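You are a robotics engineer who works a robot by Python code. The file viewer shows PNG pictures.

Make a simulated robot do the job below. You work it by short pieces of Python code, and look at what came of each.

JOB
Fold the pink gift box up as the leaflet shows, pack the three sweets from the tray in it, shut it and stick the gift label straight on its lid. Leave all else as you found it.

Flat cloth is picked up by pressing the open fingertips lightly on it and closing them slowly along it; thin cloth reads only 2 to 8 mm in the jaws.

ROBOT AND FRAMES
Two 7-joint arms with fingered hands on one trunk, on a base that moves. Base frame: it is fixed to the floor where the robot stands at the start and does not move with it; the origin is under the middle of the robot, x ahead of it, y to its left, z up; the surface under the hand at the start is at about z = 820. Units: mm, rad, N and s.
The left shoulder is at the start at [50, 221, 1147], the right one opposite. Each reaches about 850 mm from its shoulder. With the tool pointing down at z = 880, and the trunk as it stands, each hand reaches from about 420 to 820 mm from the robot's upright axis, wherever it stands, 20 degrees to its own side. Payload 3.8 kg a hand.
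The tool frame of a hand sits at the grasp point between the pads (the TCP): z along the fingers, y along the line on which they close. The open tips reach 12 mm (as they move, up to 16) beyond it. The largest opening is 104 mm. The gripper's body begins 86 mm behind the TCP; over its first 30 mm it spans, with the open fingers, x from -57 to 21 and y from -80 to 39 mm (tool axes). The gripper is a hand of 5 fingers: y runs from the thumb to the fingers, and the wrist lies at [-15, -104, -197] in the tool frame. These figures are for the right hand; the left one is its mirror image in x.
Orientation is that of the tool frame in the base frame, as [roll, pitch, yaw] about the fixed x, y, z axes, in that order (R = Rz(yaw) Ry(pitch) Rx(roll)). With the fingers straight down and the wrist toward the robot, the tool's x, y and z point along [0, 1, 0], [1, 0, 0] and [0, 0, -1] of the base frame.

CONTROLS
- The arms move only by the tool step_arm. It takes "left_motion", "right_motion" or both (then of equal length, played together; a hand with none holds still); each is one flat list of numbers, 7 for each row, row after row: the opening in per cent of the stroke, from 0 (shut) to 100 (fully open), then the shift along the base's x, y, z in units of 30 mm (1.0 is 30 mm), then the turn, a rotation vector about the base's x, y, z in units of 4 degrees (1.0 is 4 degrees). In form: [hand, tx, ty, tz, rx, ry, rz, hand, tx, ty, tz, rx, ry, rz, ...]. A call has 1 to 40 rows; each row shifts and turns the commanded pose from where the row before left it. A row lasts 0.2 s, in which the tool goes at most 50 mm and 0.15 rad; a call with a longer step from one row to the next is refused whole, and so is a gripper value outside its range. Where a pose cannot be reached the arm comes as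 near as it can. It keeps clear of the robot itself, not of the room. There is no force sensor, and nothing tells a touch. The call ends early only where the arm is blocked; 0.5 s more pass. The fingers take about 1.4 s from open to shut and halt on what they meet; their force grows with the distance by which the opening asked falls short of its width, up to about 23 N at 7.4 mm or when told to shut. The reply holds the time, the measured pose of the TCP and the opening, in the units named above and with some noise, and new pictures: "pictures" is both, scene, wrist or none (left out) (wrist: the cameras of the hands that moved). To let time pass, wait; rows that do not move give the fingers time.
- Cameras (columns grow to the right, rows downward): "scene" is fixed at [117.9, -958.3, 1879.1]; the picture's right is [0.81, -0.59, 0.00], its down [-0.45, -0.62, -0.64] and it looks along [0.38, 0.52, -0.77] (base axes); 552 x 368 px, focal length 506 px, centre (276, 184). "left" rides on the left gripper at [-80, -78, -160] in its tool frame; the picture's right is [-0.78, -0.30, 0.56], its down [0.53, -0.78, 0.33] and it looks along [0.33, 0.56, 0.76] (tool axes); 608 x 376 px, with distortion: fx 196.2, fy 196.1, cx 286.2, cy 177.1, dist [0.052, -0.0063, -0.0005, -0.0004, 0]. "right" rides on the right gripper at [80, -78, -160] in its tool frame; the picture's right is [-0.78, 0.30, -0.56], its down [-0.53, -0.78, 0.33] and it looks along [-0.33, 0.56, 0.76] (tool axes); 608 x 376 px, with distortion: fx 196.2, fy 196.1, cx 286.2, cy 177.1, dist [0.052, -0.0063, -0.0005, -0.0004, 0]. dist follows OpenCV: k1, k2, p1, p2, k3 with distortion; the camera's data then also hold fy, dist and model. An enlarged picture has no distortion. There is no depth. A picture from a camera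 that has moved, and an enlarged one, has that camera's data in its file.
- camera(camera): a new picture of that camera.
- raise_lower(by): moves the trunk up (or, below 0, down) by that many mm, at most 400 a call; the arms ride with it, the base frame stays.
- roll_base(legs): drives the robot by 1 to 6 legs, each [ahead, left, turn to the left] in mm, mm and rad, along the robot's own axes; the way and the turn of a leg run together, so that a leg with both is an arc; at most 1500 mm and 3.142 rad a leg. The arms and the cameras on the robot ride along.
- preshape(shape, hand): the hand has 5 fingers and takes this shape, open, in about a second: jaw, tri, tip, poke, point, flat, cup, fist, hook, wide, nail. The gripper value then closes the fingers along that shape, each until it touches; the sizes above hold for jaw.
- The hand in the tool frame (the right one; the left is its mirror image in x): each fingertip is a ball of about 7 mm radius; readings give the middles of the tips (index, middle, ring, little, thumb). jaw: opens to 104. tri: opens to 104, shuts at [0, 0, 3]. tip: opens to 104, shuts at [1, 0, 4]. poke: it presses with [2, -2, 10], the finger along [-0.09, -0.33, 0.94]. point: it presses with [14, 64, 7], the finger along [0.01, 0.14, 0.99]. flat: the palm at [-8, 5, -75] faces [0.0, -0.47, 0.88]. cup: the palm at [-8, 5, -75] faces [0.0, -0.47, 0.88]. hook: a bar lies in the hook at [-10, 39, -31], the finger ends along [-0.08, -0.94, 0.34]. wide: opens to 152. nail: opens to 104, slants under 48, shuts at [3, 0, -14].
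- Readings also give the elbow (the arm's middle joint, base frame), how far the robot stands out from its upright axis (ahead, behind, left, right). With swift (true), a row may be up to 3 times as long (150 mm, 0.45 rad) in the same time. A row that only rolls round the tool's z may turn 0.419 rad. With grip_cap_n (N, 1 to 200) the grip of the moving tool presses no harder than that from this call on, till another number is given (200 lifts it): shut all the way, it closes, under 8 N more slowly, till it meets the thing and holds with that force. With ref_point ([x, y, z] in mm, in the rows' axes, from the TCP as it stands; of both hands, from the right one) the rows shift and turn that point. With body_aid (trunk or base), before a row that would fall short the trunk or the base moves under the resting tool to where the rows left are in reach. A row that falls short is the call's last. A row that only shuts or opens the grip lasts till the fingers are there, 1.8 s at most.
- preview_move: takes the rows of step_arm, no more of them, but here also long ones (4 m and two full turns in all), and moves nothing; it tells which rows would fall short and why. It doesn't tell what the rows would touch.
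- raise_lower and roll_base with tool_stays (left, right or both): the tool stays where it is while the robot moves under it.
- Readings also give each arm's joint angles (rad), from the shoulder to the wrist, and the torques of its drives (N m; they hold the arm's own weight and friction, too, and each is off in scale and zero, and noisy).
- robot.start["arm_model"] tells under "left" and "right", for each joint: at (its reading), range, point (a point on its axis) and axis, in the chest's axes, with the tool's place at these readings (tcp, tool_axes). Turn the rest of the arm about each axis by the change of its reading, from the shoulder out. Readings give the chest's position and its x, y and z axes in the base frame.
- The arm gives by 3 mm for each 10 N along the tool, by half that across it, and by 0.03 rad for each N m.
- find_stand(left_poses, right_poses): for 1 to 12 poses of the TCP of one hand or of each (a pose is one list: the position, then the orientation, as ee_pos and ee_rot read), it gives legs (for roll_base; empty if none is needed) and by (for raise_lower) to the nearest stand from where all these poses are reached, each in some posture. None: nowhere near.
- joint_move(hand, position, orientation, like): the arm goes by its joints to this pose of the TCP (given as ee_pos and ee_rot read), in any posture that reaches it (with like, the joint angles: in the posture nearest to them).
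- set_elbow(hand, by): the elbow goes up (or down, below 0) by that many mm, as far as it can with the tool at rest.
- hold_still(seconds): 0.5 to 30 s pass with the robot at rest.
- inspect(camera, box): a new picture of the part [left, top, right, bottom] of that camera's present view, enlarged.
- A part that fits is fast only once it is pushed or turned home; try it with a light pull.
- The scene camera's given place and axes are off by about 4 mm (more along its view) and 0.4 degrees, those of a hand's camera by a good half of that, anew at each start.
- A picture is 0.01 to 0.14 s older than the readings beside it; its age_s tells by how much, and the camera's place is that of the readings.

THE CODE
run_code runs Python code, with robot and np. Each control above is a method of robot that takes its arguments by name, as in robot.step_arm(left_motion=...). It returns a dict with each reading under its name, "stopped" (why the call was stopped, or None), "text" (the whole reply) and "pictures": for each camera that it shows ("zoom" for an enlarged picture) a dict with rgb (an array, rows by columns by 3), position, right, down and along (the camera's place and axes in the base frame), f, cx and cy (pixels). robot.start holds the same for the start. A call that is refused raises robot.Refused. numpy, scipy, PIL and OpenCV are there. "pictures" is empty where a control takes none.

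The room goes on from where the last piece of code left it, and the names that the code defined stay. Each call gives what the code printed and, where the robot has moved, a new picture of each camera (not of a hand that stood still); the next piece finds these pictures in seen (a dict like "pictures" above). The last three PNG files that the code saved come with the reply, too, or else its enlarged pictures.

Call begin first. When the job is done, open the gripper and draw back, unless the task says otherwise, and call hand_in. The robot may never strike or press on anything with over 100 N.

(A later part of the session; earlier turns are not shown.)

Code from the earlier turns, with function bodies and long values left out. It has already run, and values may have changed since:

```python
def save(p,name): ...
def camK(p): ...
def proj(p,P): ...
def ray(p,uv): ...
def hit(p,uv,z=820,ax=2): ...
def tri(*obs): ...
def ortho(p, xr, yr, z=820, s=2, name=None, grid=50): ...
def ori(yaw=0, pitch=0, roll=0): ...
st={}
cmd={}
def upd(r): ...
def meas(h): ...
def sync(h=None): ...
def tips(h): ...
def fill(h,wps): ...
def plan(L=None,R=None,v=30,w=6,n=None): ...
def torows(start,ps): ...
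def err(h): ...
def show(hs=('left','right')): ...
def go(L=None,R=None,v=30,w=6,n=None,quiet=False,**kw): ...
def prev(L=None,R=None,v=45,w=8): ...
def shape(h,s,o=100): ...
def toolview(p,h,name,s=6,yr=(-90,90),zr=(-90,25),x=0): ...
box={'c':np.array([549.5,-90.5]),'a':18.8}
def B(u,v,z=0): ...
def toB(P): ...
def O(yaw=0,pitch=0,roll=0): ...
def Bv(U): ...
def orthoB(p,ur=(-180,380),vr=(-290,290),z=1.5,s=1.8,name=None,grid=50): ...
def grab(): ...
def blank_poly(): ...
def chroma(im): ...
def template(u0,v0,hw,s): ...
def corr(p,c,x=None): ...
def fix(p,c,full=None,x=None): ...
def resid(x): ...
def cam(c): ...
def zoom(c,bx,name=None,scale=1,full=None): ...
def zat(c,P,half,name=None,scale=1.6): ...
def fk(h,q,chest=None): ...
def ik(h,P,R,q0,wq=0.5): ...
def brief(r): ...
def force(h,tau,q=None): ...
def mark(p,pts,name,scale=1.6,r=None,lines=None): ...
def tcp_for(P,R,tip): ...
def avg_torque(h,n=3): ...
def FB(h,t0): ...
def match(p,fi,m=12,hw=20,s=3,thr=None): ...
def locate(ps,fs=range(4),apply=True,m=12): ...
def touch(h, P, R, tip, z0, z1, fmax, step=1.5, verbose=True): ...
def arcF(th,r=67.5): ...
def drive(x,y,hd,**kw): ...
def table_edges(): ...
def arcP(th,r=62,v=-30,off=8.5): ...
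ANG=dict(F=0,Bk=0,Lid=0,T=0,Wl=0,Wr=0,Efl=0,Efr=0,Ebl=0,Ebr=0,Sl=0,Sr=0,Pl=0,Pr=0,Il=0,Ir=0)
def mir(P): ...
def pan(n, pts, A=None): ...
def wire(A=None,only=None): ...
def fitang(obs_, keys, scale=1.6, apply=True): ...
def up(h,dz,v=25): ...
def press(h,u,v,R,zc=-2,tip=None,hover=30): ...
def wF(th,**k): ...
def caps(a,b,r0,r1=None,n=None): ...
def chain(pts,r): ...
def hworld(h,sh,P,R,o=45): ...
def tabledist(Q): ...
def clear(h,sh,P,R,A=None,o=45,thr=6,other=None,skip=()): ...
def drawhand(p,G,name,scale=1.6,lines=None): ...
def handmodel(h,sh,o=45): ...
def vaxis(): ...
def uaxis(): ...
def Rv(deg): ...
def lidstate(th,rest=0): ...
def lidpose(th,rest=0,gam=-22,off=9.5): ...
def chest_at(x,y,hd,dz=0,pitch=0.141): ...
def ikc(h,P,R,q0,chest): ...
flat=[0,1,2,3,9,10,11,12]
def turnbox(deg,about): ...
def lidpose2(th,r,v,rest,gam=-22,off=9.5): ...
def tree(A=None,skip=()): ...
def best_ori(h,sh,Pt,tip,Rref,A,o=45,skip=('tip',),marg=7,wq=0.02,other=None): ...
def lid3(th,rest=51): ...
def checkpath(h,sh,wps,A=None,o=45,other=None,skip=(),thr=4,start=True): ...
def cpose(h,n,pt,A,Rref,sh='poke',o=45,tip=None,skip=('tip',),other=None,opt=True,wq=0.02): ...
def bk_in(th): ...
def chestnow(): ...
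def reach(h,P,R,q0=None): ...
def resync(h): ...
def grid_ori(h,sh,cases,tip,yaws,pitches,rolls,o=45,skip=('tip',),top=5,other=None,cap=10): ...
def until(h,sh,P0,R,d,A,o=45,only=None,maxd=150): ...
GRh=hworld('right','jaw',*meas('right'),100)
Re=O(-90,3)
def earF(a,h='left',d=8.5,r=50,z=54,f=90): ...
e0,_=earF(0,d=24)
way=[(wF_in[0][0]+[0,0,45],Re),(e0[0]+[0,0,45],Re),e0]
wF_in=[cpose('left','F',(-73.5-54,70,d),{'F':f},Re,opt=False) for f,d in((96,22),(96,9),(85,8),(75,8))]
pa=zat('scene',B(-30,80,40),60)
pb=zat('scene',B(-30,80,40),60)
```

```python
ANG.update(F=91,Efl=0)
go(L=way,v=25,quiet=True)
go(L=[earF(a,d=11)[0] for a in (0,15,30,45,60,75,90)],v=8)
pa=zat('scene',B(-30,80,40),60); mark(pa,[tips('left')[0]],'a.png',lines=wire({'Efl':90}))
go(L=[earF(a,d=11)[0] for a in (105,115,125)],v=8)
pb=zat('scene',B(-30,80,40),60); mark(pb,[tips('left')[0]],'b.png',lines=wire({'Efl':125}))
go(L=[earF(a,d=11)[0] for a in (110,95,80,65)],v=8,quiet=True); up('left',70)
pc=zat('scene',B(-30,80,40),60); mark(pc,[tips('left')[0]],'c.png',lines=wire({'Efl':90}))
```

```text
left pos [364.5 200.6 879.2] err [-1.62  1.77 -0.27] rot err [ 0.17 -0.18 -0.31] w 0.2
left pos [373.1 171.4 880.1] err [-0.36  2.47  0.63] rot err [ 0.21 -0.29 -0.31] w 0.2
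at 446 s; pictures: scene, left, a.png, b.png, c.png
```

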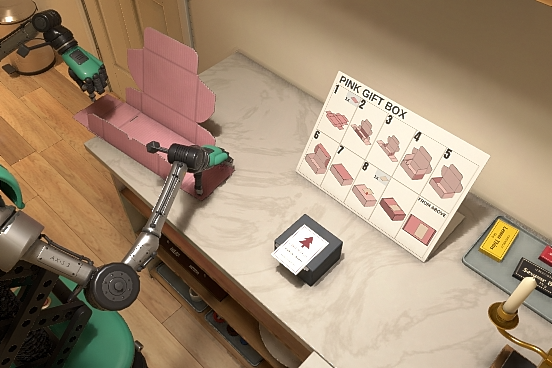

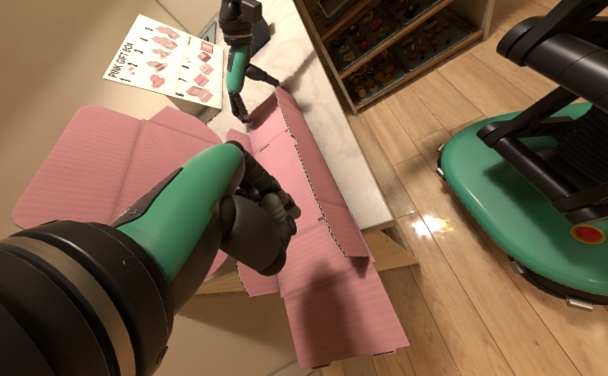

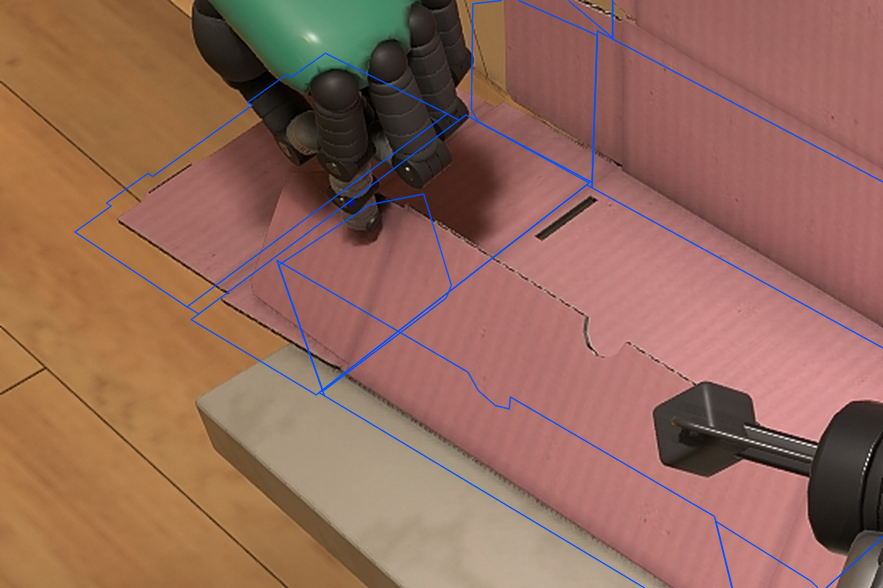

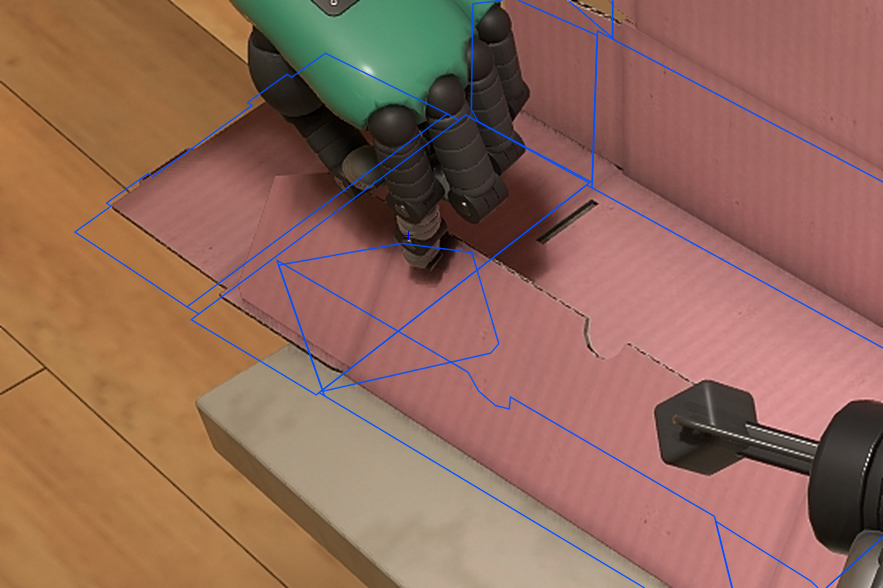

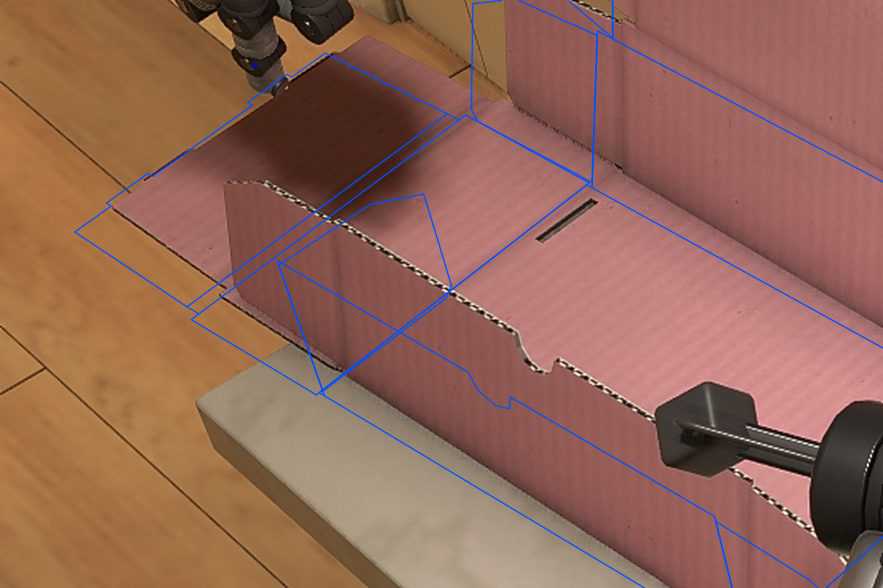

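```python
turnbox(-2.7,(0,-228))
locate([cam('left'),cam('right'),cam('scene')],flat,m=10); locate([cam('left'),cam('right'),cam('scene')],flat,m=5)
ANG.update(F=100,Efl=5)
pc=zat('scene',B(0,20,80),90); mark(pc,[],'c.png',lines=wire())
print(toB(tips('right')[[0,4]]),toB([*st['robot x, y, heading'][:2],0]))
for th in (66,72,90,105,119):
    P,R,A=lidpose2(th,100,105,72,gam=-15,off=7.5)
    print(th,clear('left','poke',P-[0,0,3],R,A),reach('left',P,R))
```

```text
2 [0.9 4.9] 0.68; 2 [0.9 3.3] 0.96; 0 [-4.  -0.5] 0.77; 9 [-4.4  0.1] 0.96; 10 [ 1.9 -0.5] 0.95; 12 [2.3 3.9] 0.97; 
shift [-1.26  1.79] turn 0.82 res 2.8
{'c': array([435.21,  91.87]), 'a': np.float64(17.001664101666954)}
2 [0.6 2.2] 0.7; 2 [0.3 1. ] 0.96; 0 [-1.2 -2.9] 0.77; 9 [ 0.4 -1. ] 0.96; 10 [-0.6 -1.1] 0.95; 12 [-0.2  1. ] 0.97; 
shift [-0.14 -0.04] turn 0.03 res 2.8
{'c': array([435.09,  91.79]), 'a': np.float64(17.033616181011734)}
[[  55.65 -208.54   14.57]
 [ -54.55 -247.54   12.95]] [-536.72   79.94 -818.  ]
66 ['palm:Wl -14', 'index:Wl -8', 'tip:Wl -3', 'thumb:Wl -7', 'curl:Wl 1'] (array([ 1.3 ,  0.18, -0.53,  0.19,  2.16, -1.63, -1.67]), np.float64(55.5))
72 ['palm:Wl -15', 'index:Wl -8', 'tip:Wl -3', 'thumb:Wl -7', 'curl:Wl 1'] (array([ 1.33,  0.18, -0.6 ,  0.19,  2.17, -1.66, -1.76]), np.float64(44.3))
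90 ['palm:Wl 0', 'index:Wl -3', 'tip:Wl -1', 'thumb:Wl -2'] (array([ 1.36,  0.15, -0.4 ,  0.19,  1.84, -1.76, -1.86]), np.float64(8.8))
105 ['index:Wl 2', 'tip:Wl -1', 'thumb:Wl 0'] (array([ 1.05,  0.27, -0.34,  0.81,  1.84, -1.66, -1.68]), np.float64(0.0))
119 ['tip:Wl -1', 'thumb:Wl 1'] (array([ 0.86,  0.35, -0.33,  1.15,  1.84, -1.54, -1.6 ]), np.float64(0.0))
at 450 s; pictures: c.png
```

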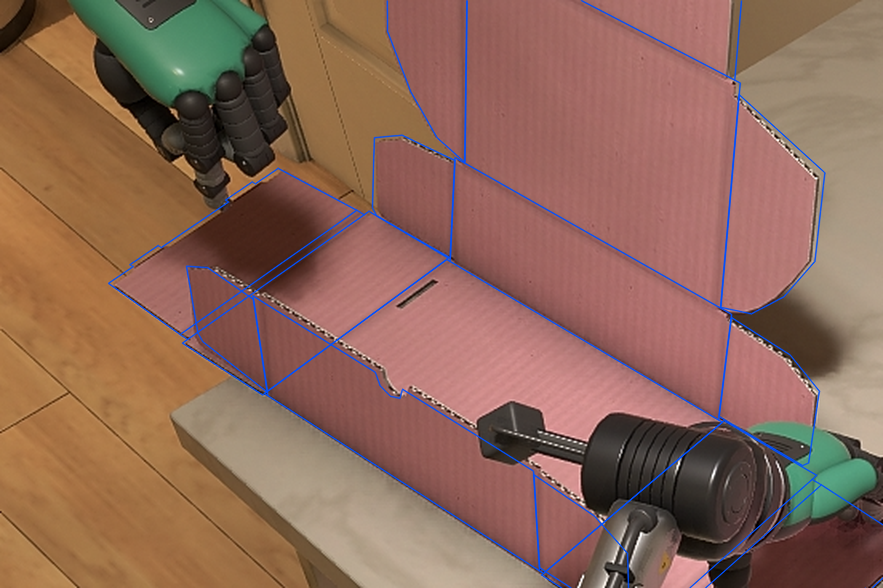

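```python
Re=O(-90,3)
wF_in=[cpose('left','F',(-73.5-54,60,d),{'F':f},Re,opt=False) for f,d in((100,24),(100,9),(85,8),(72,8))]
go(L=[(wF_in[0][0]+[0,0,60],Re)],quiet=True); go(L=wF_in[:1],v=15,quiet=True); go(L=wF_in[1:],v=5)
go(L=wF_in[:1],v=8,quiet=True); go(L=[(B(-50,100,170),Re)],quiet=True)
shape('left','point'); upd(robot.hold_still(seconds=1)); print(st['left_fingertips'])
pb=zat('scene',B(-30,80,100),70); ANG['F']=88; drawhand(pb,hworld('left','point',meas('left')[0]-[0,0,3.5],meas('left')[1]),'a.png'); mark(pb,[],'b.png',lines=wire())
```

```text
left pos [340.6 128.2 878.4] err [ 0.03  1.93 -0.9 ] rot err [ 0.11 -0.39  0.16] w 0.2
[[-14.2, 62.1, 0.0], [9.7, -6.6, -57.7], [24.8, -9.6, -63.6], [36.6, -9.8, -66.7], [-17.6, 31.8, -26.6]]
at 463 s; pictures: scene, left, a.png, b.png
```

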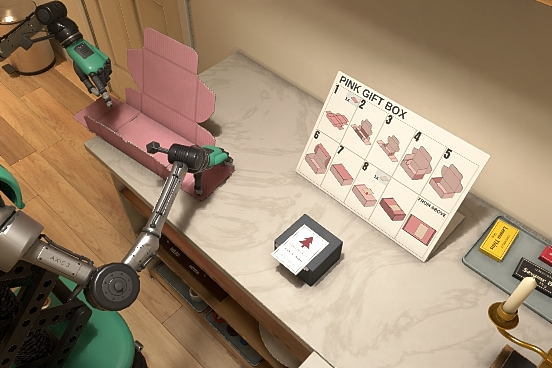

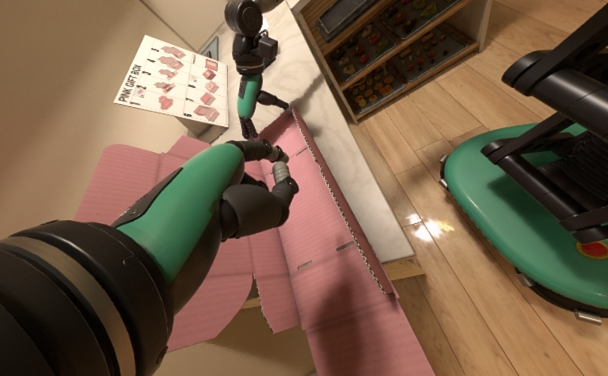

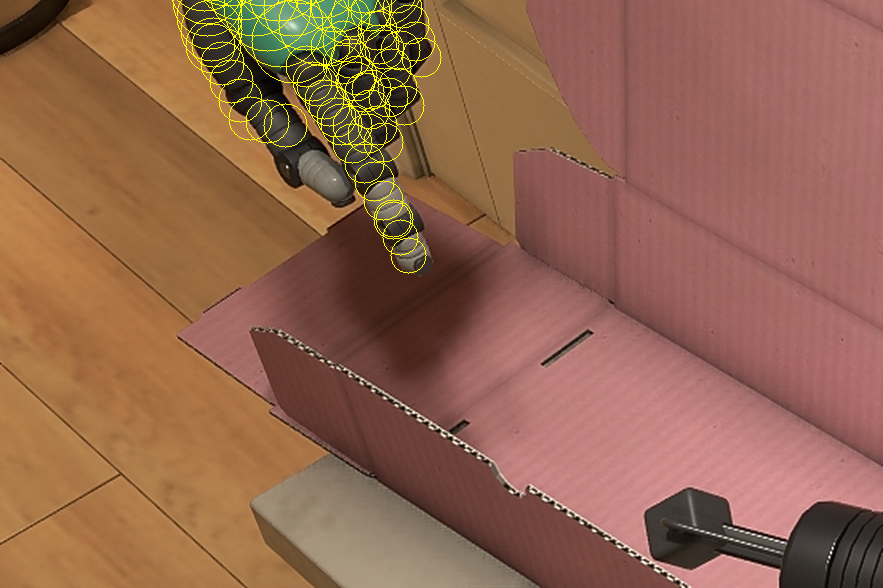

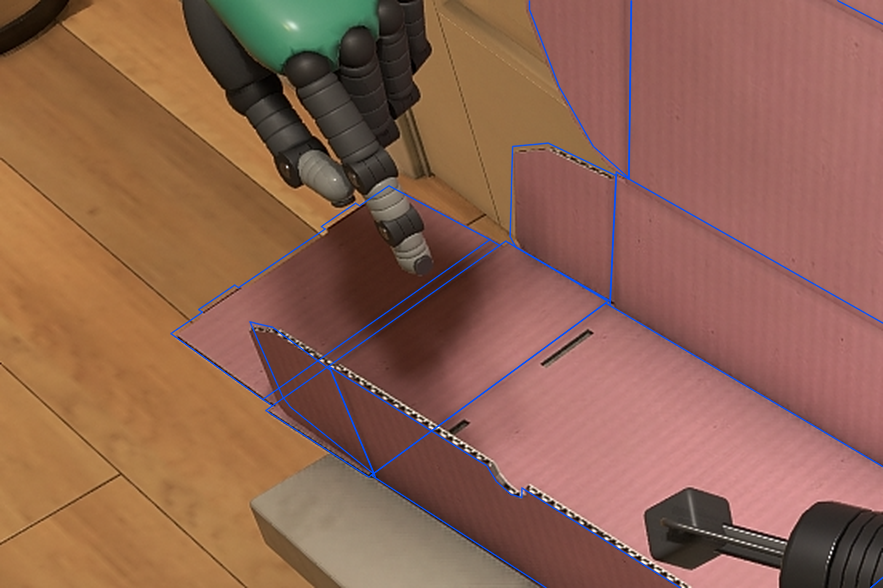

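```python
_hm2=handmodel
def handmodel(h,sh,o=45):
    G=_hm2(h,sh,o); s=-1 if h=='left' else 1
    if sh=='point':
        T=np.array(caps((5,-25,-108),(12,-18,-58),17,12)+chain([(12,-18,-58),(18,8,-30),(17.6,32,-27)],9.5)); T[:,0]*=s; G['thumb']=T
    return G
PT={'left':np.array([-14.2,62.5,0.]),'right':np.array([14.2,62.5,0.])}
def earF(a,h='left',d=8,r=56,z=16,f=90,pitch=12):
    s=1 if h=='left' else -1; n='Efl' if s>0 else 'Efr'
    A={'F':f,n:a}; R=O(s*np.interp(a,[0,60,125],[-5,-45,-92]),pitch)
    return cpose(h,n,(-73.5-z,s*(113.5+r),-d),A,R,sh='point',tip=PT[h],opt=False),A
q=None
for a in (0,30,60,90,110,125):
    w_,A=earF(a); print(a,toB(w_[0]).round(),clear('left','point',w_[0]-[0,0,3.5],w_[1],A,other=GRh),reach('left',*w_))
e0=earF(5,d=22)[0]
way=[(e0[0]+[0,0,80],e0[1]),e0]; checkpath('left','point',way,other=GRh)
prev(L=way+[earF(a)[0] for a in(0,30,60,90,125)]);
```

```text
0 [-141.  189.    8.] ['index:Efl 4', 'tip:Efl -1'] (array([-0.33, -0.16, -0.25,  2.46, -0.32, -1.18,  0.03]), np.float64(11.9))
30 [-102.  205.    8.] ['index:Efl 4', 'tip:Efl -0'] (array([-0.13,  0.35, -0.09,  2.39,  0.35, -1.19,  0.  ]), np.float64(0.0))
60 [-62. 202.   8.] ['index:Efl 4', 'tip:Efl -0'] (array([ 0.12,  0.63, -0.15,  2.15,  0.86, -1.09, -0.25]), np.float64(0.0))
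90 [-29. 183.   8.] ['index:Efl 4', 'tip:Efl -0'] (array([ 0.49,  0.79, -0.45,  1.84,  1.35, -1.05, -0.65]), np.float64(0.0))
110 [-14. 164.   8.] ['index:Efl 4', 'tip:Efl -0'] (array([ 0.67,  0.67, -0.53,  1.62,  1.49, -1.22, -0.94]), np.float64(0.0))
125 [ -7. 149.   8.] ['index:Efl 4', 'tip:Efl -0'] (array([ 0.79,  0.57, -0.58,  1.45,  1.54, -1.36, -1.12]), np.float64(0.0))
path left clear
left hand would fall short: row 8, 9, 10, 11 (row 8: joint 4 at its end (1 is at the shoulder); short by 7.0 mm and 0.052 rad; another posture of the arm reaches the last pose; with body_aid the robot looks for a place from which the rows are in reach)
left fingertips at the last pose, as now bent (base frame): [[387.0, 169.0, 838.0], [389.0, 253.0, 880.0], [403.0, 261.0, 884.0], [414.0, 265.0, 888.0], [374.0, 204.0, 857.0]]
at 465 s; pictures: scene
```

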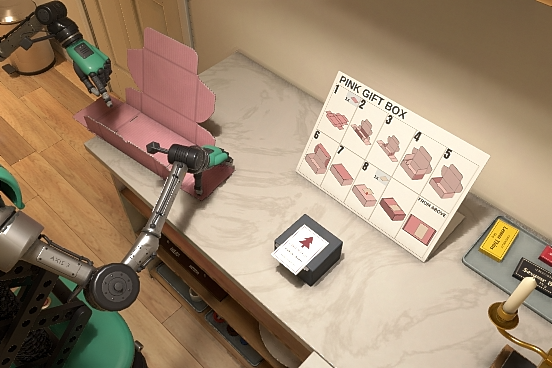

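```python
def earF(a,h='left',d=8,r=56,z=16,f=90,pitch=12):
    s=1 if h=='left' else -1; n='Efl' if s>0 else 'Efr'
    A={'F':f,n:a}; R=O(s*np.interp(a,[0,60,125],[-55,-70,-92]),pitch)
    return cpose(h,n,(-73.5-z,s*(113.5+r),-d),A,R,sh='point',tip=PT[h],opt=False),A
for a in (0,30,60,90):
    w_,A=earF(a); print(a,toB(w_[0]).round(),clear('left','point',w_[0]-[0,0,3.5],w_[1],A,other=GRh))
e0=earF(5,d=22)[0]
way=[(e0[0]+[0,0,80],e0[1]),e0]; checkpath('left','point',way,other=GRh)
r=prev(L=way+[earF(a)[0] for a in(0,30,60,90,125)])
if 'every row' in r['text']:
    go(L=way[:1],quiet=True); resync('left'); go(L=way[1:],v=15,quiet=True)
    go(L=[earF(a)[0] for a in (0,15,30,45)],v=7)
    pa=zat('scene',B(-30,80,40),60); mark(pa,[tips('left')[0]],'a.png',lines=wire({'Efl':45}))
```

```text
0 [-105.  228.    8.] ['index:Efl 1', 'tip:Efl -0']
30 [-68. 227.   8.] ['index:Efl 3', 'tip:Efl -1']
60 [-37. 211.   8.] ['index:Efl 4', 'tip:Efl -1']
90 [-14. 184.   8.] ['index:Efl 4', 'tip:Efl -0']
path left clear
every row is in reach
left fingertips at the last pose, as now bent (base frame): [[387.0, 170.0, 838.0], [389.0, 254.0, 880.0], [403.0, 262.0, 884.0], [414.0, 265.0, 888.0], [374.0, 205.0, 857.0]]
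left pos [320.2 287.6 825.3] err [-1.38  0.04 -0.21] rot err [ 0.1  -0.22 -0.1 ] w 0.2
at 476 s; pictures: scene, left, a.png
```

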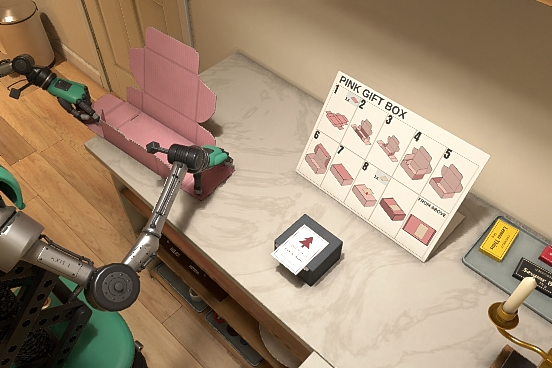

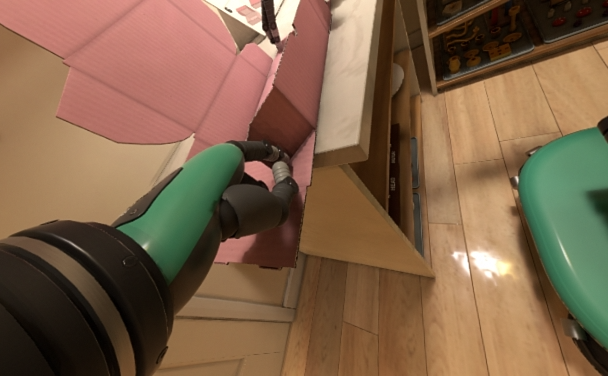

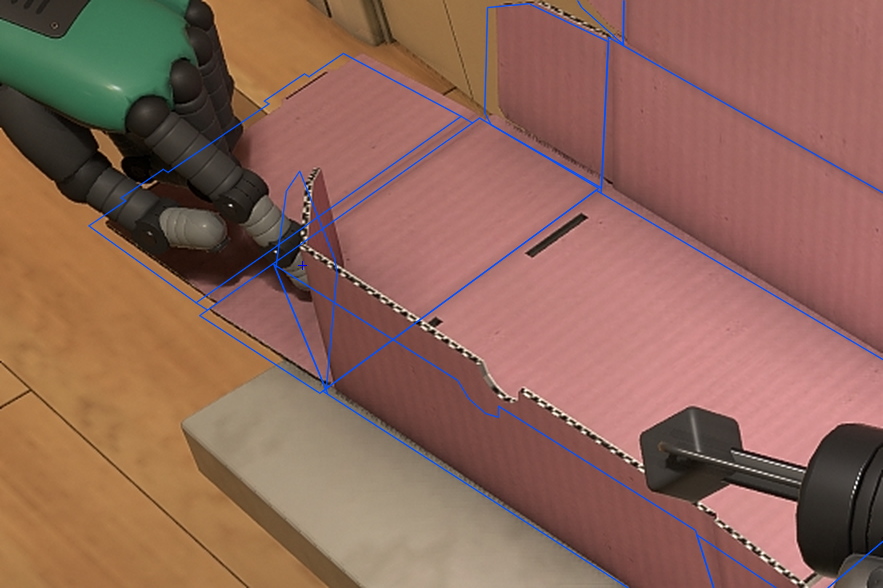

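```python
box['c']=B(3,0)[:2]
go(L=[earF(a)[0] for a in (60,75,90)],v=7)
pa=zat('scene',B(-30,80,40),60); mark(pa,[tips('left')[0]],'a.png',lines=wire({'Efl':90}))
go(L=[earF(a)[0] for a in (105,122)],v=7)
pb=zat('scene',B(-30,80,40),60); mark(pb,[tips('left')[0]],'b.png',lines=wire({'Efl':122}))
go(L=[earF(a)[0] for a in (105,90,75,62)],v=8,quiet=True); up('left',90)
pc=zat('scene',B(-30,80,40),60); mark(pc,[tips('left')[0]],'c.png',lines=wire({'Efl':90}))
```

```text
left pos [370.  263.7 825. ] err [-0.66 -0.96 -0.51] rot err [-0.21 -0.11  0.05] w 0.2
left pos [387.6 233.9 824.9] err [ 0.25 -1.7  -0.61] rot err [ 0.   -0.24  0.11] w 95.8
at 488 s; pictures: scene, left, a.png, b.png, c.png
```

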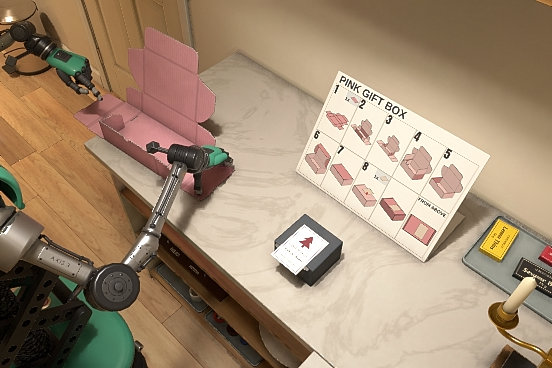

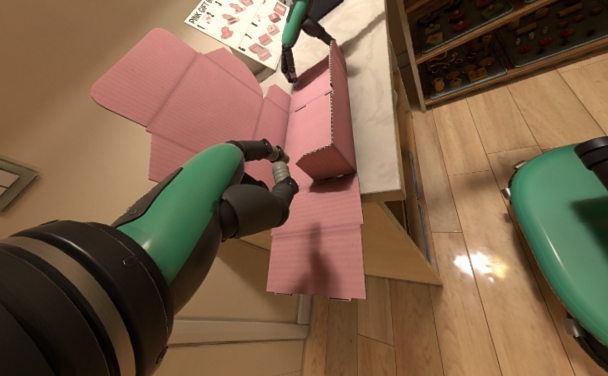

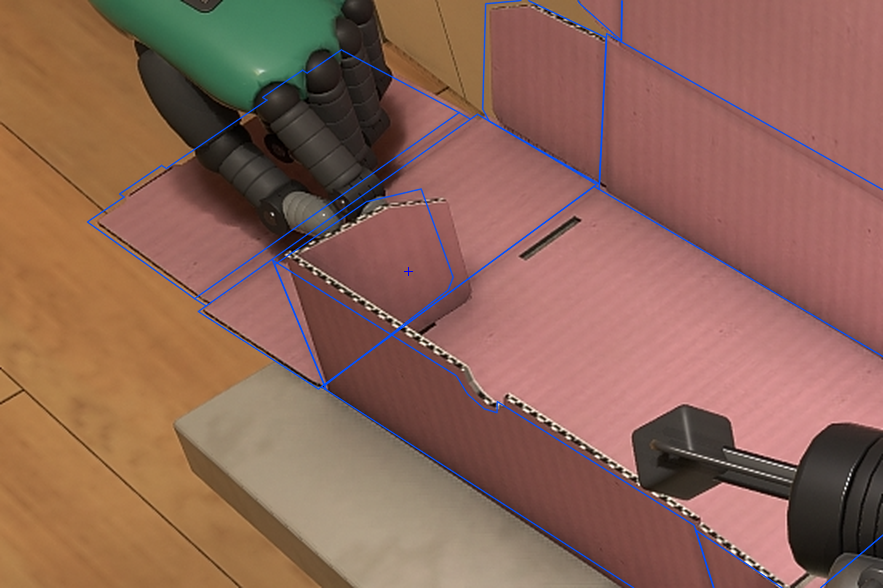

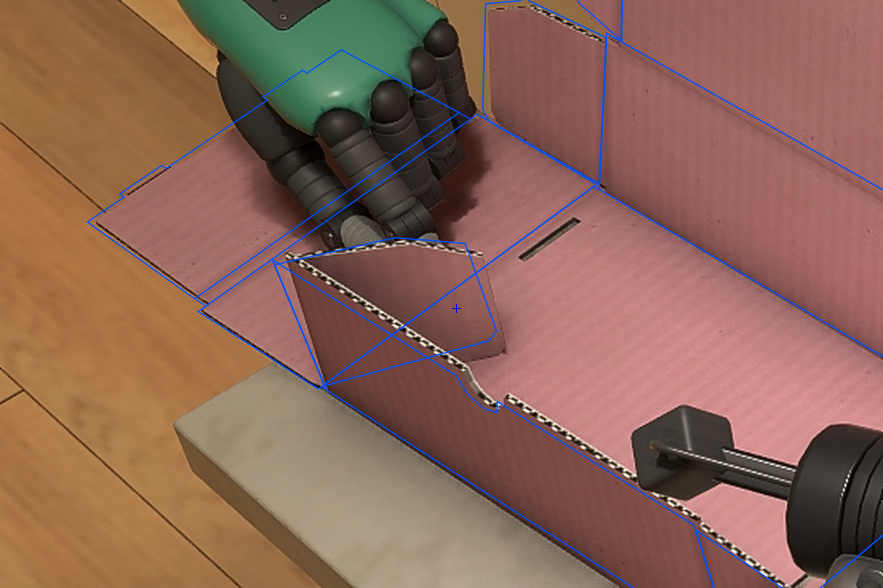

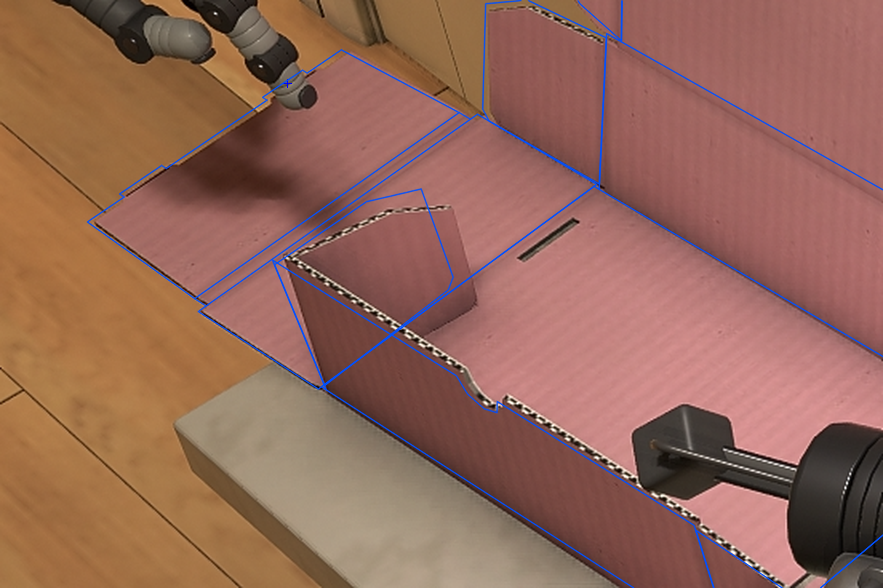

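```python
ANG.update(F=91.5,Efl=102)
go(L=[(B(20,280,120),O(-90,12))],quiet=True)
up('right',18,v=5); up('right',30)
S=B(-470,140); drive(S[0],S[1],6,tool_stays='both')
resync('left'); resync('right')
go(R=[(B(-10,-235,110),O(15))],quiet=True)
locate([cam('left'),cam('right'),cam('scene')],flat,m=10)
go(R=[(B(0,-228,40),O(15))],quiet=True); resync('right')
go(R=[(B(0,-228,18),O(15)),(B(0,-228,0),O(15))],v=6); print(toB(tips('right')[[0,4]]))
GRh=hworld('right','jaw',*meas('right'),100)
def lidP(th,rest=72,r=100,v=100,d=8):
    Me=max(0,min(th-rest,32)); A={'Bk':max(th,rest),'Lid':2+Me*max(r-72,0)/r}
    Pt=Bv(pan('Lid',(73.5+r,v,-d),dict(A,Bk=th)))
    return Pt,A
cases=[lidP(t) for t in (72,90,118)]
print(grid_ori('left','point',cases,PT['left'],range(-130,-79,10),range(10,61,10),range(-30,21,10),top=12))
```

```text
['clock: 497.3', 'trunk travel left (down, up): [-223.0, 234.0]', 'robot x, y, heading: [-50.9, 91.7, 0.097]', 'chest position: [-40.1, 89.0, 1149.4]']
0 [-2.3  1.7] 0.75; 9 [1.8 1.8] 0.99; 10 [-8.1  5.4] 0.95; 11 [ 2.9 -0.5] 0.99; 2 [-4.5  0.9] 0.96; 3 [-3.7  2.5] 0.94; 10 [-7.6  3.4] 0.99; 12 [-7.9  1.7] 0.99; 9 [1.9 1.8] 0.96; 12 [-8.1  1.3] 0.97; 
shift [-2.88  1.91] turn -1.05 res 2.2
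{'c': array([434.64,  93.65]), 'a': np.float64(15.9863913570941)}
right pos [ 500.3 -121.7  831.5] err [ 2.86  3.83 13.5 ] rot err [ 0.46 -1.43 -0.2 ] w 92.7
[[  59.66 -204.16   12.38]
 [ -54.13 -240.11   10.87]]
[(10.0, -130, 40, 0), (10.0, -130, 50, 0), (10.0, -130, 40, -10), (10.0, -120, 40, -10), (10.0, -130, 50, 10), (10.0, -130, 20, -20), (10.0, -130, 30, -20), (10.0, -120, 30, -20), (10.0, -110, 30, -20), (10.0, -130, 40, -20), (10.0, -120, 40, -20), (10.0, -130, 10, -30)]
at 509 s; pictures: scene, right, left
```

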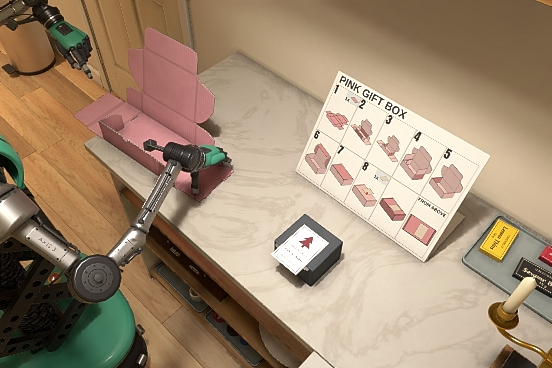

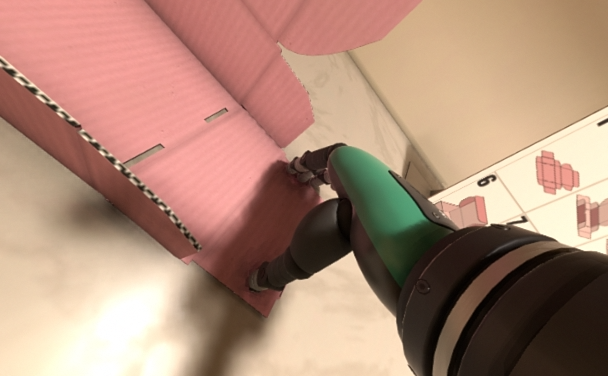

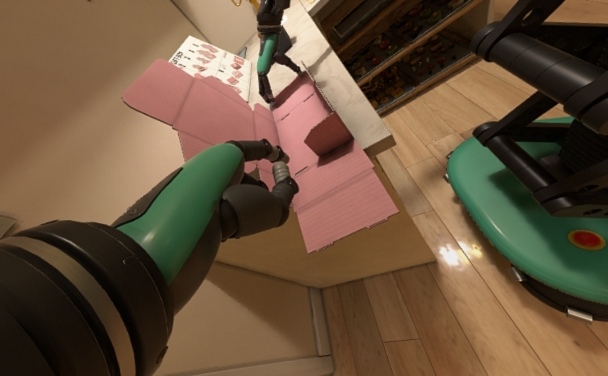

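```python
for R in (O(-110,30,-20),O(-100,40,-20),O(-95,45,-20),O(-90,45,-25)):
    for th in (66,72,90):
        Pt,A=lidP(th); P=tcp_for(Pt,R,PT['left'])
        print(th,clear('left','point',P,R,A),reach('left',P,R))
    print()
```

```text
66 [] (array([ 1.39,  0.2 , -0.7 ,  0.19,  1.83, -1.76, -1.53]), np.float64(26.9))
72 ['index:Wl 4', 'tip:Lid -0'] (array([ 1.39,  0.2 , -0.64,  0.19,  1.78, -1.79, -1.53]), np.float64(19.9))
90 ['tip:Lid -0'] (array([ 1.25,  0.24, -0.49,  0.45,  1.7 , -1.85, -1.39]), np.float64(0.0))

66 [] (array([ 1.27,  0.22, -0.37,  0.2 ,  1.74, -1.72, -1.51]), np.float64(1.0))
72 ['index:Wl 3', 'tip:Lid -0', 'thumb:Wl 3'] (array([ 1.11,  0.29, -0.38,  0.53,  1.82, -1.68, -1.35]), np.float64(0.0))
90 ['tip:Lid 0', 'thumb:Wl 4'] (array([ 0.9 ,  0.4 , -0.39,  0.94,  1.9 , -1.6 , -1.18]), np.float64(0.0))

66 [] (array([ 0.98,  0.32, -0.33,  0.67,  1.9 , -1.57, -1.32]), np.float64(0.0))
72 ['index:Wl 2', 'tip:Lid -0', 'thumb:Wl -0'] (array([ 0.92,  0.35, -0.33,  0.8 ,  1.92, -1.54, -1.27]), np.float64(0.0))
90 ['tip:Lid 0', 'thumb:Wl -2'] (array([ 0.76,  0.43, -0.33,  1.09,  1.97, -1.47, -1.16]), np.float64(0.0))

66 [] (array([ 0.85,  0.38, -0.32,  0.88,  1.93, -1.45, -1.15]), np.float64(0.0))
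72 ['index:Wl 2', 'tip:Lid 0', 'thumb:Wl -4'] (array([ 0.8 ,  0.4 , -0.32,  0.98,  1.95, -1.43, -1.12]), np.float64(0.0))
90 ['index:Wl 6', 'tip:Lid 0', 'thumb:Wl -6'] (array([ 0.66,  0.47, -0.31,  1.22,  1.98, -1.36, -1.03]), np.float64(0.0))
at 509 s; pictures: none, as the robot has not moved
```

```python
Rl=O(-98,42,-20)
def lw(th,**k):
    Pt,A=lidP(th,**k); return (tcp_for(Pt+[0,0,3.5],Rl,PT['left']),Rl)
w0=lw(64)
way=[(w0[0]+vaxis()*110+[0,0,10],Rl),w0]; checkpath('left','point',way)
r=prev(L=way+[lw(t) for t in (80,100,117)])
if 'every row' in r['text']:
    go(L=way[:1],quiet=True); resync('left'); go(L=way[1:],v=15,quiet=True)
    go(L=[lw(t) for t in (72,85,100,110,117)],v=7)
    pa=zat('scene',B(20,20,90),90); mark(pa,[tips('left')[0]],'a.png',lines=wire(lidP(117)[1]))
    go(L=[lw(t,rest=89) for t in (110,100,90,78)],v=7,quiet=True)
    pb=zat('scene',B(20,20,110),100); mark(pb,[tips('left')[0]],'b.png',lines=wire({'Bk':89,'Lid':3}))
```

```text
path left clear
every row is in reach
left fingertips at the last pose, as now bent (base frame): [[434.0, 198.0, 914.0], [443.0, 291.0, 902.0], [457.0, 299.0, 899.0], [468.0, 303.0, 897.0], [424.0, 239.0, 914.0]]
left pos [430.1 244.9 868.3] err [ 1.66  1.02 -1.19] rot err [0.33 0.16 0.02] w 95.8
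at 526 s; pictures: scene, left, a.png, b.png
```

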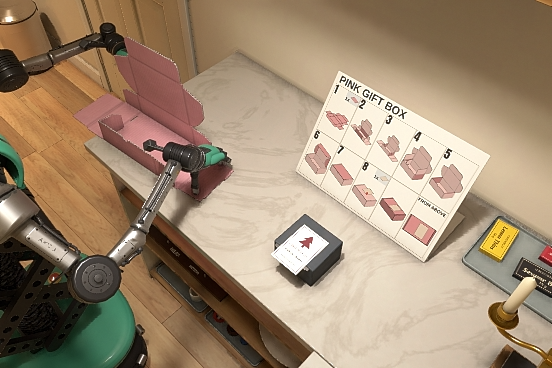

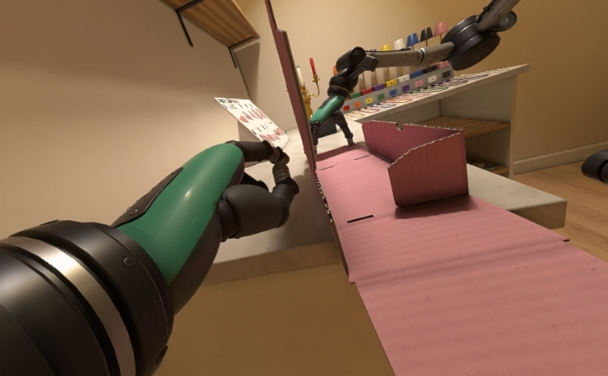

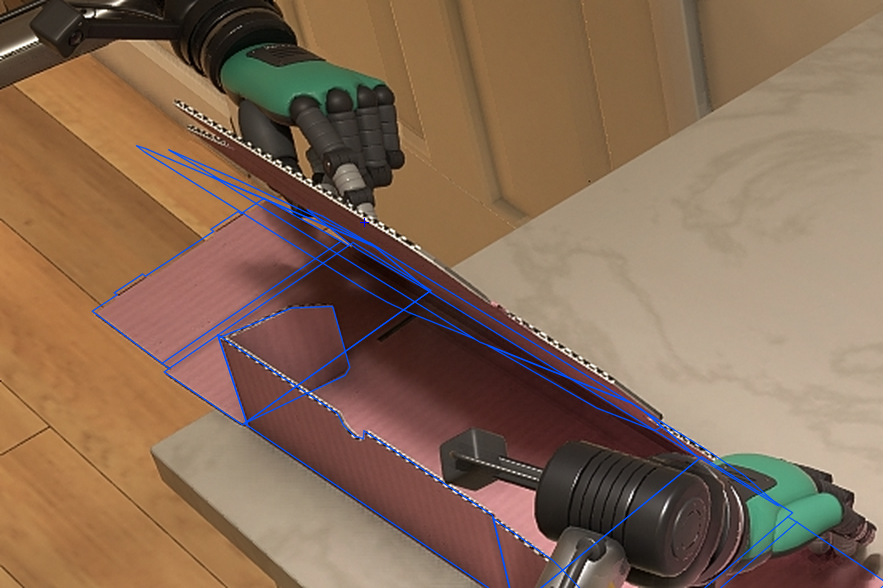

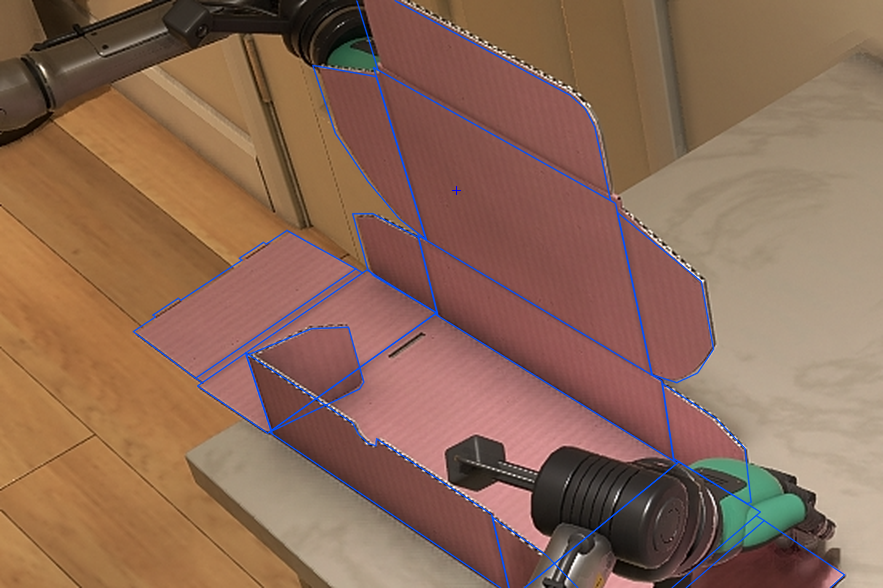

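```python
ANG.update(Bk=88.5,Lid=3,Wl=3,Ebl=2)
def earB(a,h='left',d=8,r=56,z=16,f=90):
    s=1 if h=='left' else -1; n='Ebl' if s>0 else 'Ebr'
    A={'Bk':f,n:a}; R=O(s*np.interp(a,[0,30,70,115],[-100,-95,-75,-62]),np.interp(a,[0,115],[20,14]),s*np.interp(a,[0,40,70],[-10,-5,0]))
    return cpose(h,n,(73.5+z,s*(113.5+r),-d),A,R,sh='point',tip=PT[h],opt=False),A
for a in (0,15,30,50,70,90,112):
    w_,A=earB(a); print(a,toB(w_[0]).round(),clear('left','point',w_[0]-[0,0,3.5],w_[1],A,other=GRh,thr=10),reach('left',*w_))
e0=earB(0,d=22)[0]
way=[(cmd['left'][0]+vaxis()*100+uaxis()*10,cmd['left'][1]),(e0[0]+[0,0,25]+vaxis()*30,e0[1]),e0]; checkpath('left','point',way,other=GRh)
r=prev(L=way+[earB(a)[0] for a in(0,30,60,90,112)])
```

```text
0 [102. 226.  -3.] ['index:Ebl 4', 'tip:Ebl 0'] (array([ 0.95,  0.52, -0.52,  0.9 ,  1.72, -1.63, -1.41]), np.float64(0.0))
15 [ 85. 227.  -2.] ['index:Ebl 5', 'tip:Ebl -0'] (array([ 0.83,  0.59, -0.47,  1.13,  1.73, -1.56, -1.33]), np.float64(0.0))
30 [ 70. 224.  -1.] ['index:Ebl 5', 'tip:Ebl -0'] (array([ 0.71,  0.65, -0.43,  1.31,  1.71, -1.48, -1.25]), np.float64(0.0))
50 [ 44. 216.   1.] ['index:Ebl 5', 'tip:Ebl -0'] (array([ 0.47,  0.71, -0.3 ,  1.63,  1.61, -1.29, -1.05]), np.float64(0.0))
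70 [ 22. 202.   3.] ['index:Ebl 5', 'tip:Ebl -0'] (array([ 0.26,  0.63, -0.15,  1.89,  1.34, -1.2 , -0.85]), np.float64(0.0))
90 [  9. 183.   4.] ['index:Ebl 5', 'tip:Ebl -0', 'tip:table 10'] (array([ 0.19,  0.53, -0.12,  2.  ,  1.14, -1.21, -0.7 ]), np.float64(0.0))
112 [  4. 160.   5.] ['index:Ebl 5', 'tip:Ebl -1', 'tip:table 10'] (array([ 0.16,  0.41, -0.14,  2.08,  0.92, -1.23, -0.56]), np.float64(0.0))
path left clear
every row is in reach
left fingertips at the last pose, as now bent (base frame): [[428.0, 195.0, 838.0], [390.0, 271.0, 877.0], [398.0, 284.0, 881.0], [406.0, 293.0, 885.0], [399.0, 220.0, 856.0]]
at 528 s; pictures: scene
```

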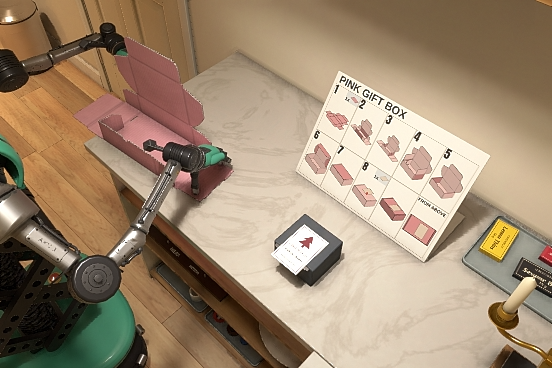

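```python
go(L=way,v=20,quiet=True)
go(L=[earB(a)[0] for a in (0,15,30,45,60)],v=7)
pa=zat('scene',B(10,80,40),60); mark(pa,[tips('left')[0]],'a.png',lines=wire({'Ebl':60}))
go(L=[earB(a)[0] for a in (75,90,100,109)],v=7)
pb=zat('scene',B(10,80,40),60); mark(pb,[tips('left')[0]],'b.png',lines=wire({'Ebl':110}))
go(L=[earB(a)[0] for a in (100,90,78,70)],v=8,quiet=True)
go(L=[(cmd['left'][0]+vaxis()*50+[0,0,40]-uaxis()*15,None)],quiet=True)
pc=zat('scene',B(10,80,40),60); mark(pc,[tips('left')[0]],'c.png',lines=wire({'Ebl':90}))
```

```text
left pos [411.2 302.7 819.7] err [ 3.48 -1.38 -0.26] rot err [ 0.1  -0.09  0.08] w 95.9
left pos [395.6 253.1 823. ] err [ 2.24  1.28 -0.05] rot err [-0.11  0.14 -0.03] w 0.0
at 545 s; pictures: scene, left, a.png, b.png, c.png
```

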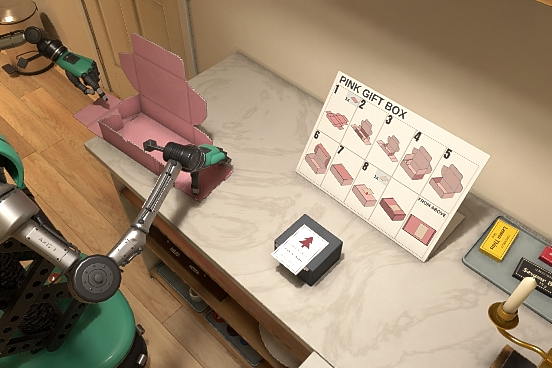

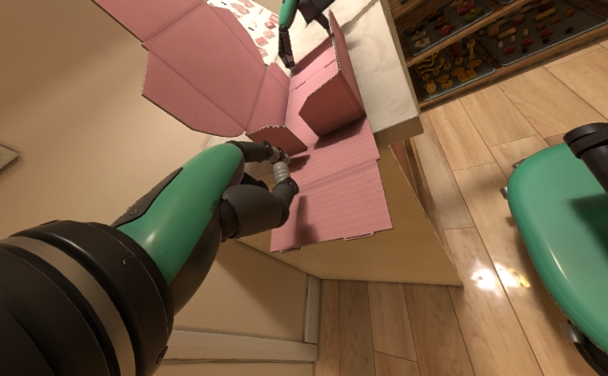

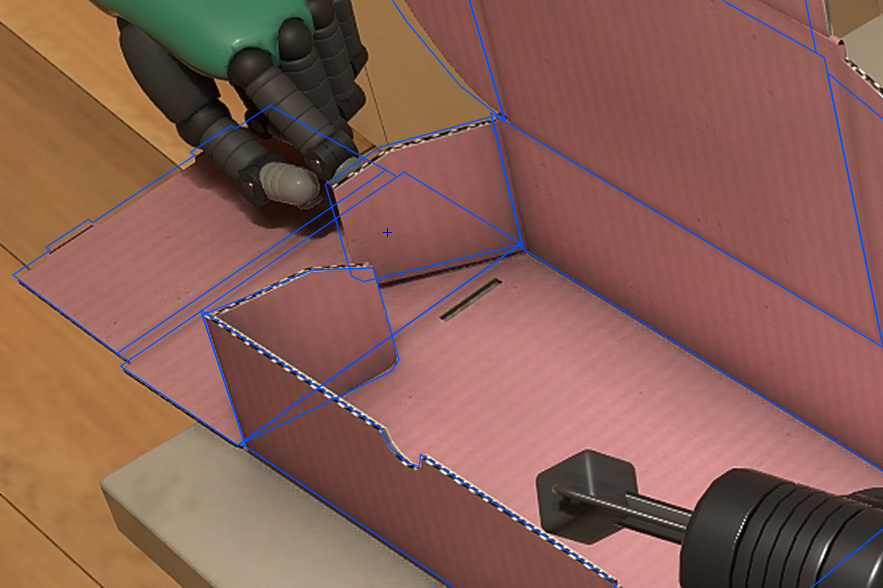

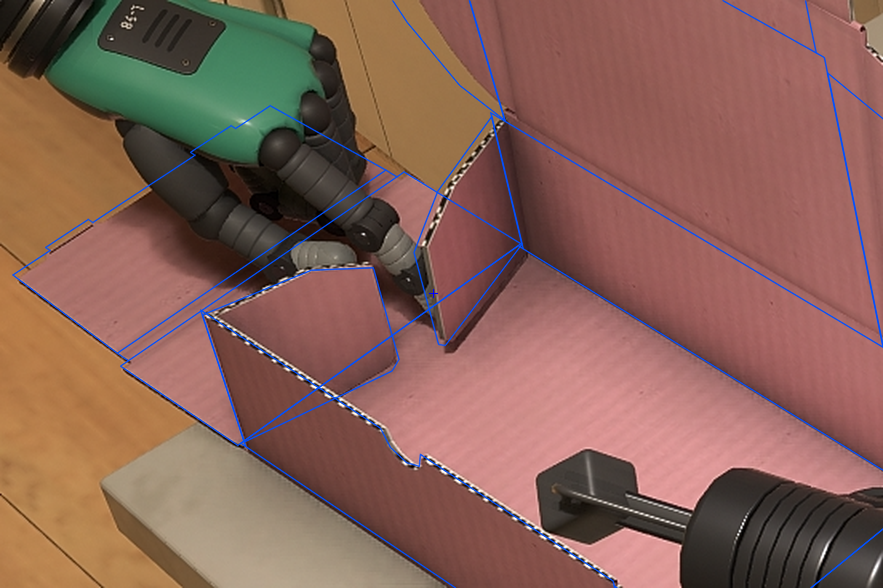

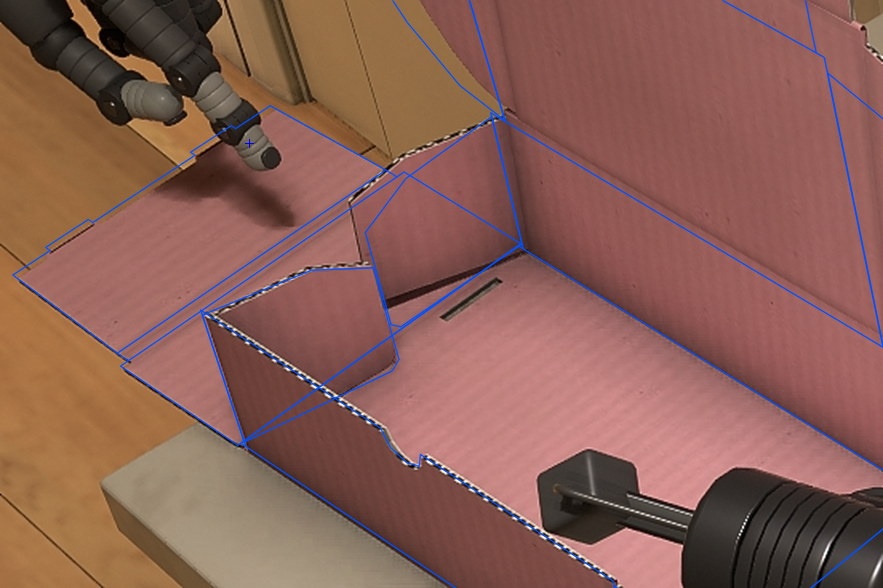

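```python
ANG.update(Bk=87,Lid=1,Ebl=72)
def earB(a,h='left',d=8,r=56,z=16,f=88):
    s=1 if h=='left' else -1; n='Ebl' if s>0 else 'Ebr'
    A={'Bk':f,n:a}; R=O(s*np.interp(a,[0,30,70,115,130],[-100,-95,-80,-72,-68]),np.interp(a,[0,115],[20,14]),s*np.interp(a,[0,40,70],[-10,-5,0]))
    return cpose(h,n,(73.5+z,s*(113.5+r),-d),A,R,sh='point',tip=PT[h],opt=False),A
for a in (90,110,127):
    w_,A=earB(a); print(a,clear('left','point',w_[0]-[0,0,3.5],w_[1],A,other=GRh,thr=10))
go(L=[earB(72,d=18)[0]],v=15,quiet=True)
go(L=[earB(a)[0] for a in (75,90,105,117,127)],v=7)
pb=zat('scene',B(10,80,40),60); mark(pb,[tips('left')[0]],'b.png',lines=wire({'Ebl':127}))
go(L=[earB(a)[0] for a in (115,100,90,78,70)],v=8,quiet=True)
go(L=[(cmd['left'][0]+vaxis()*50+[0,0,40]-uaxis()*15,None)],quiet=True)
pc=zat('scene',B(10,80,40),60); mark(pc,[tips('left')[0]],'c.png',lines=wire({'Ebl':90}))
```

```text
90 ['index:Ebl 5', 'tip:Ebl -0']
110 ['index:Ebl 5', 'tip:Ebl -1']
127 ['palm:Wl 8', 'index:Ebl 5', 'tip:Ebl -1']
left pos [411.1 239.9 826.3] err [ 1.93 -0.26  1.2 ] rot err [-0.16  0.09  0.4 ] w 0.0
at 557 s; pictures: scene, left, b.png, c.png
```

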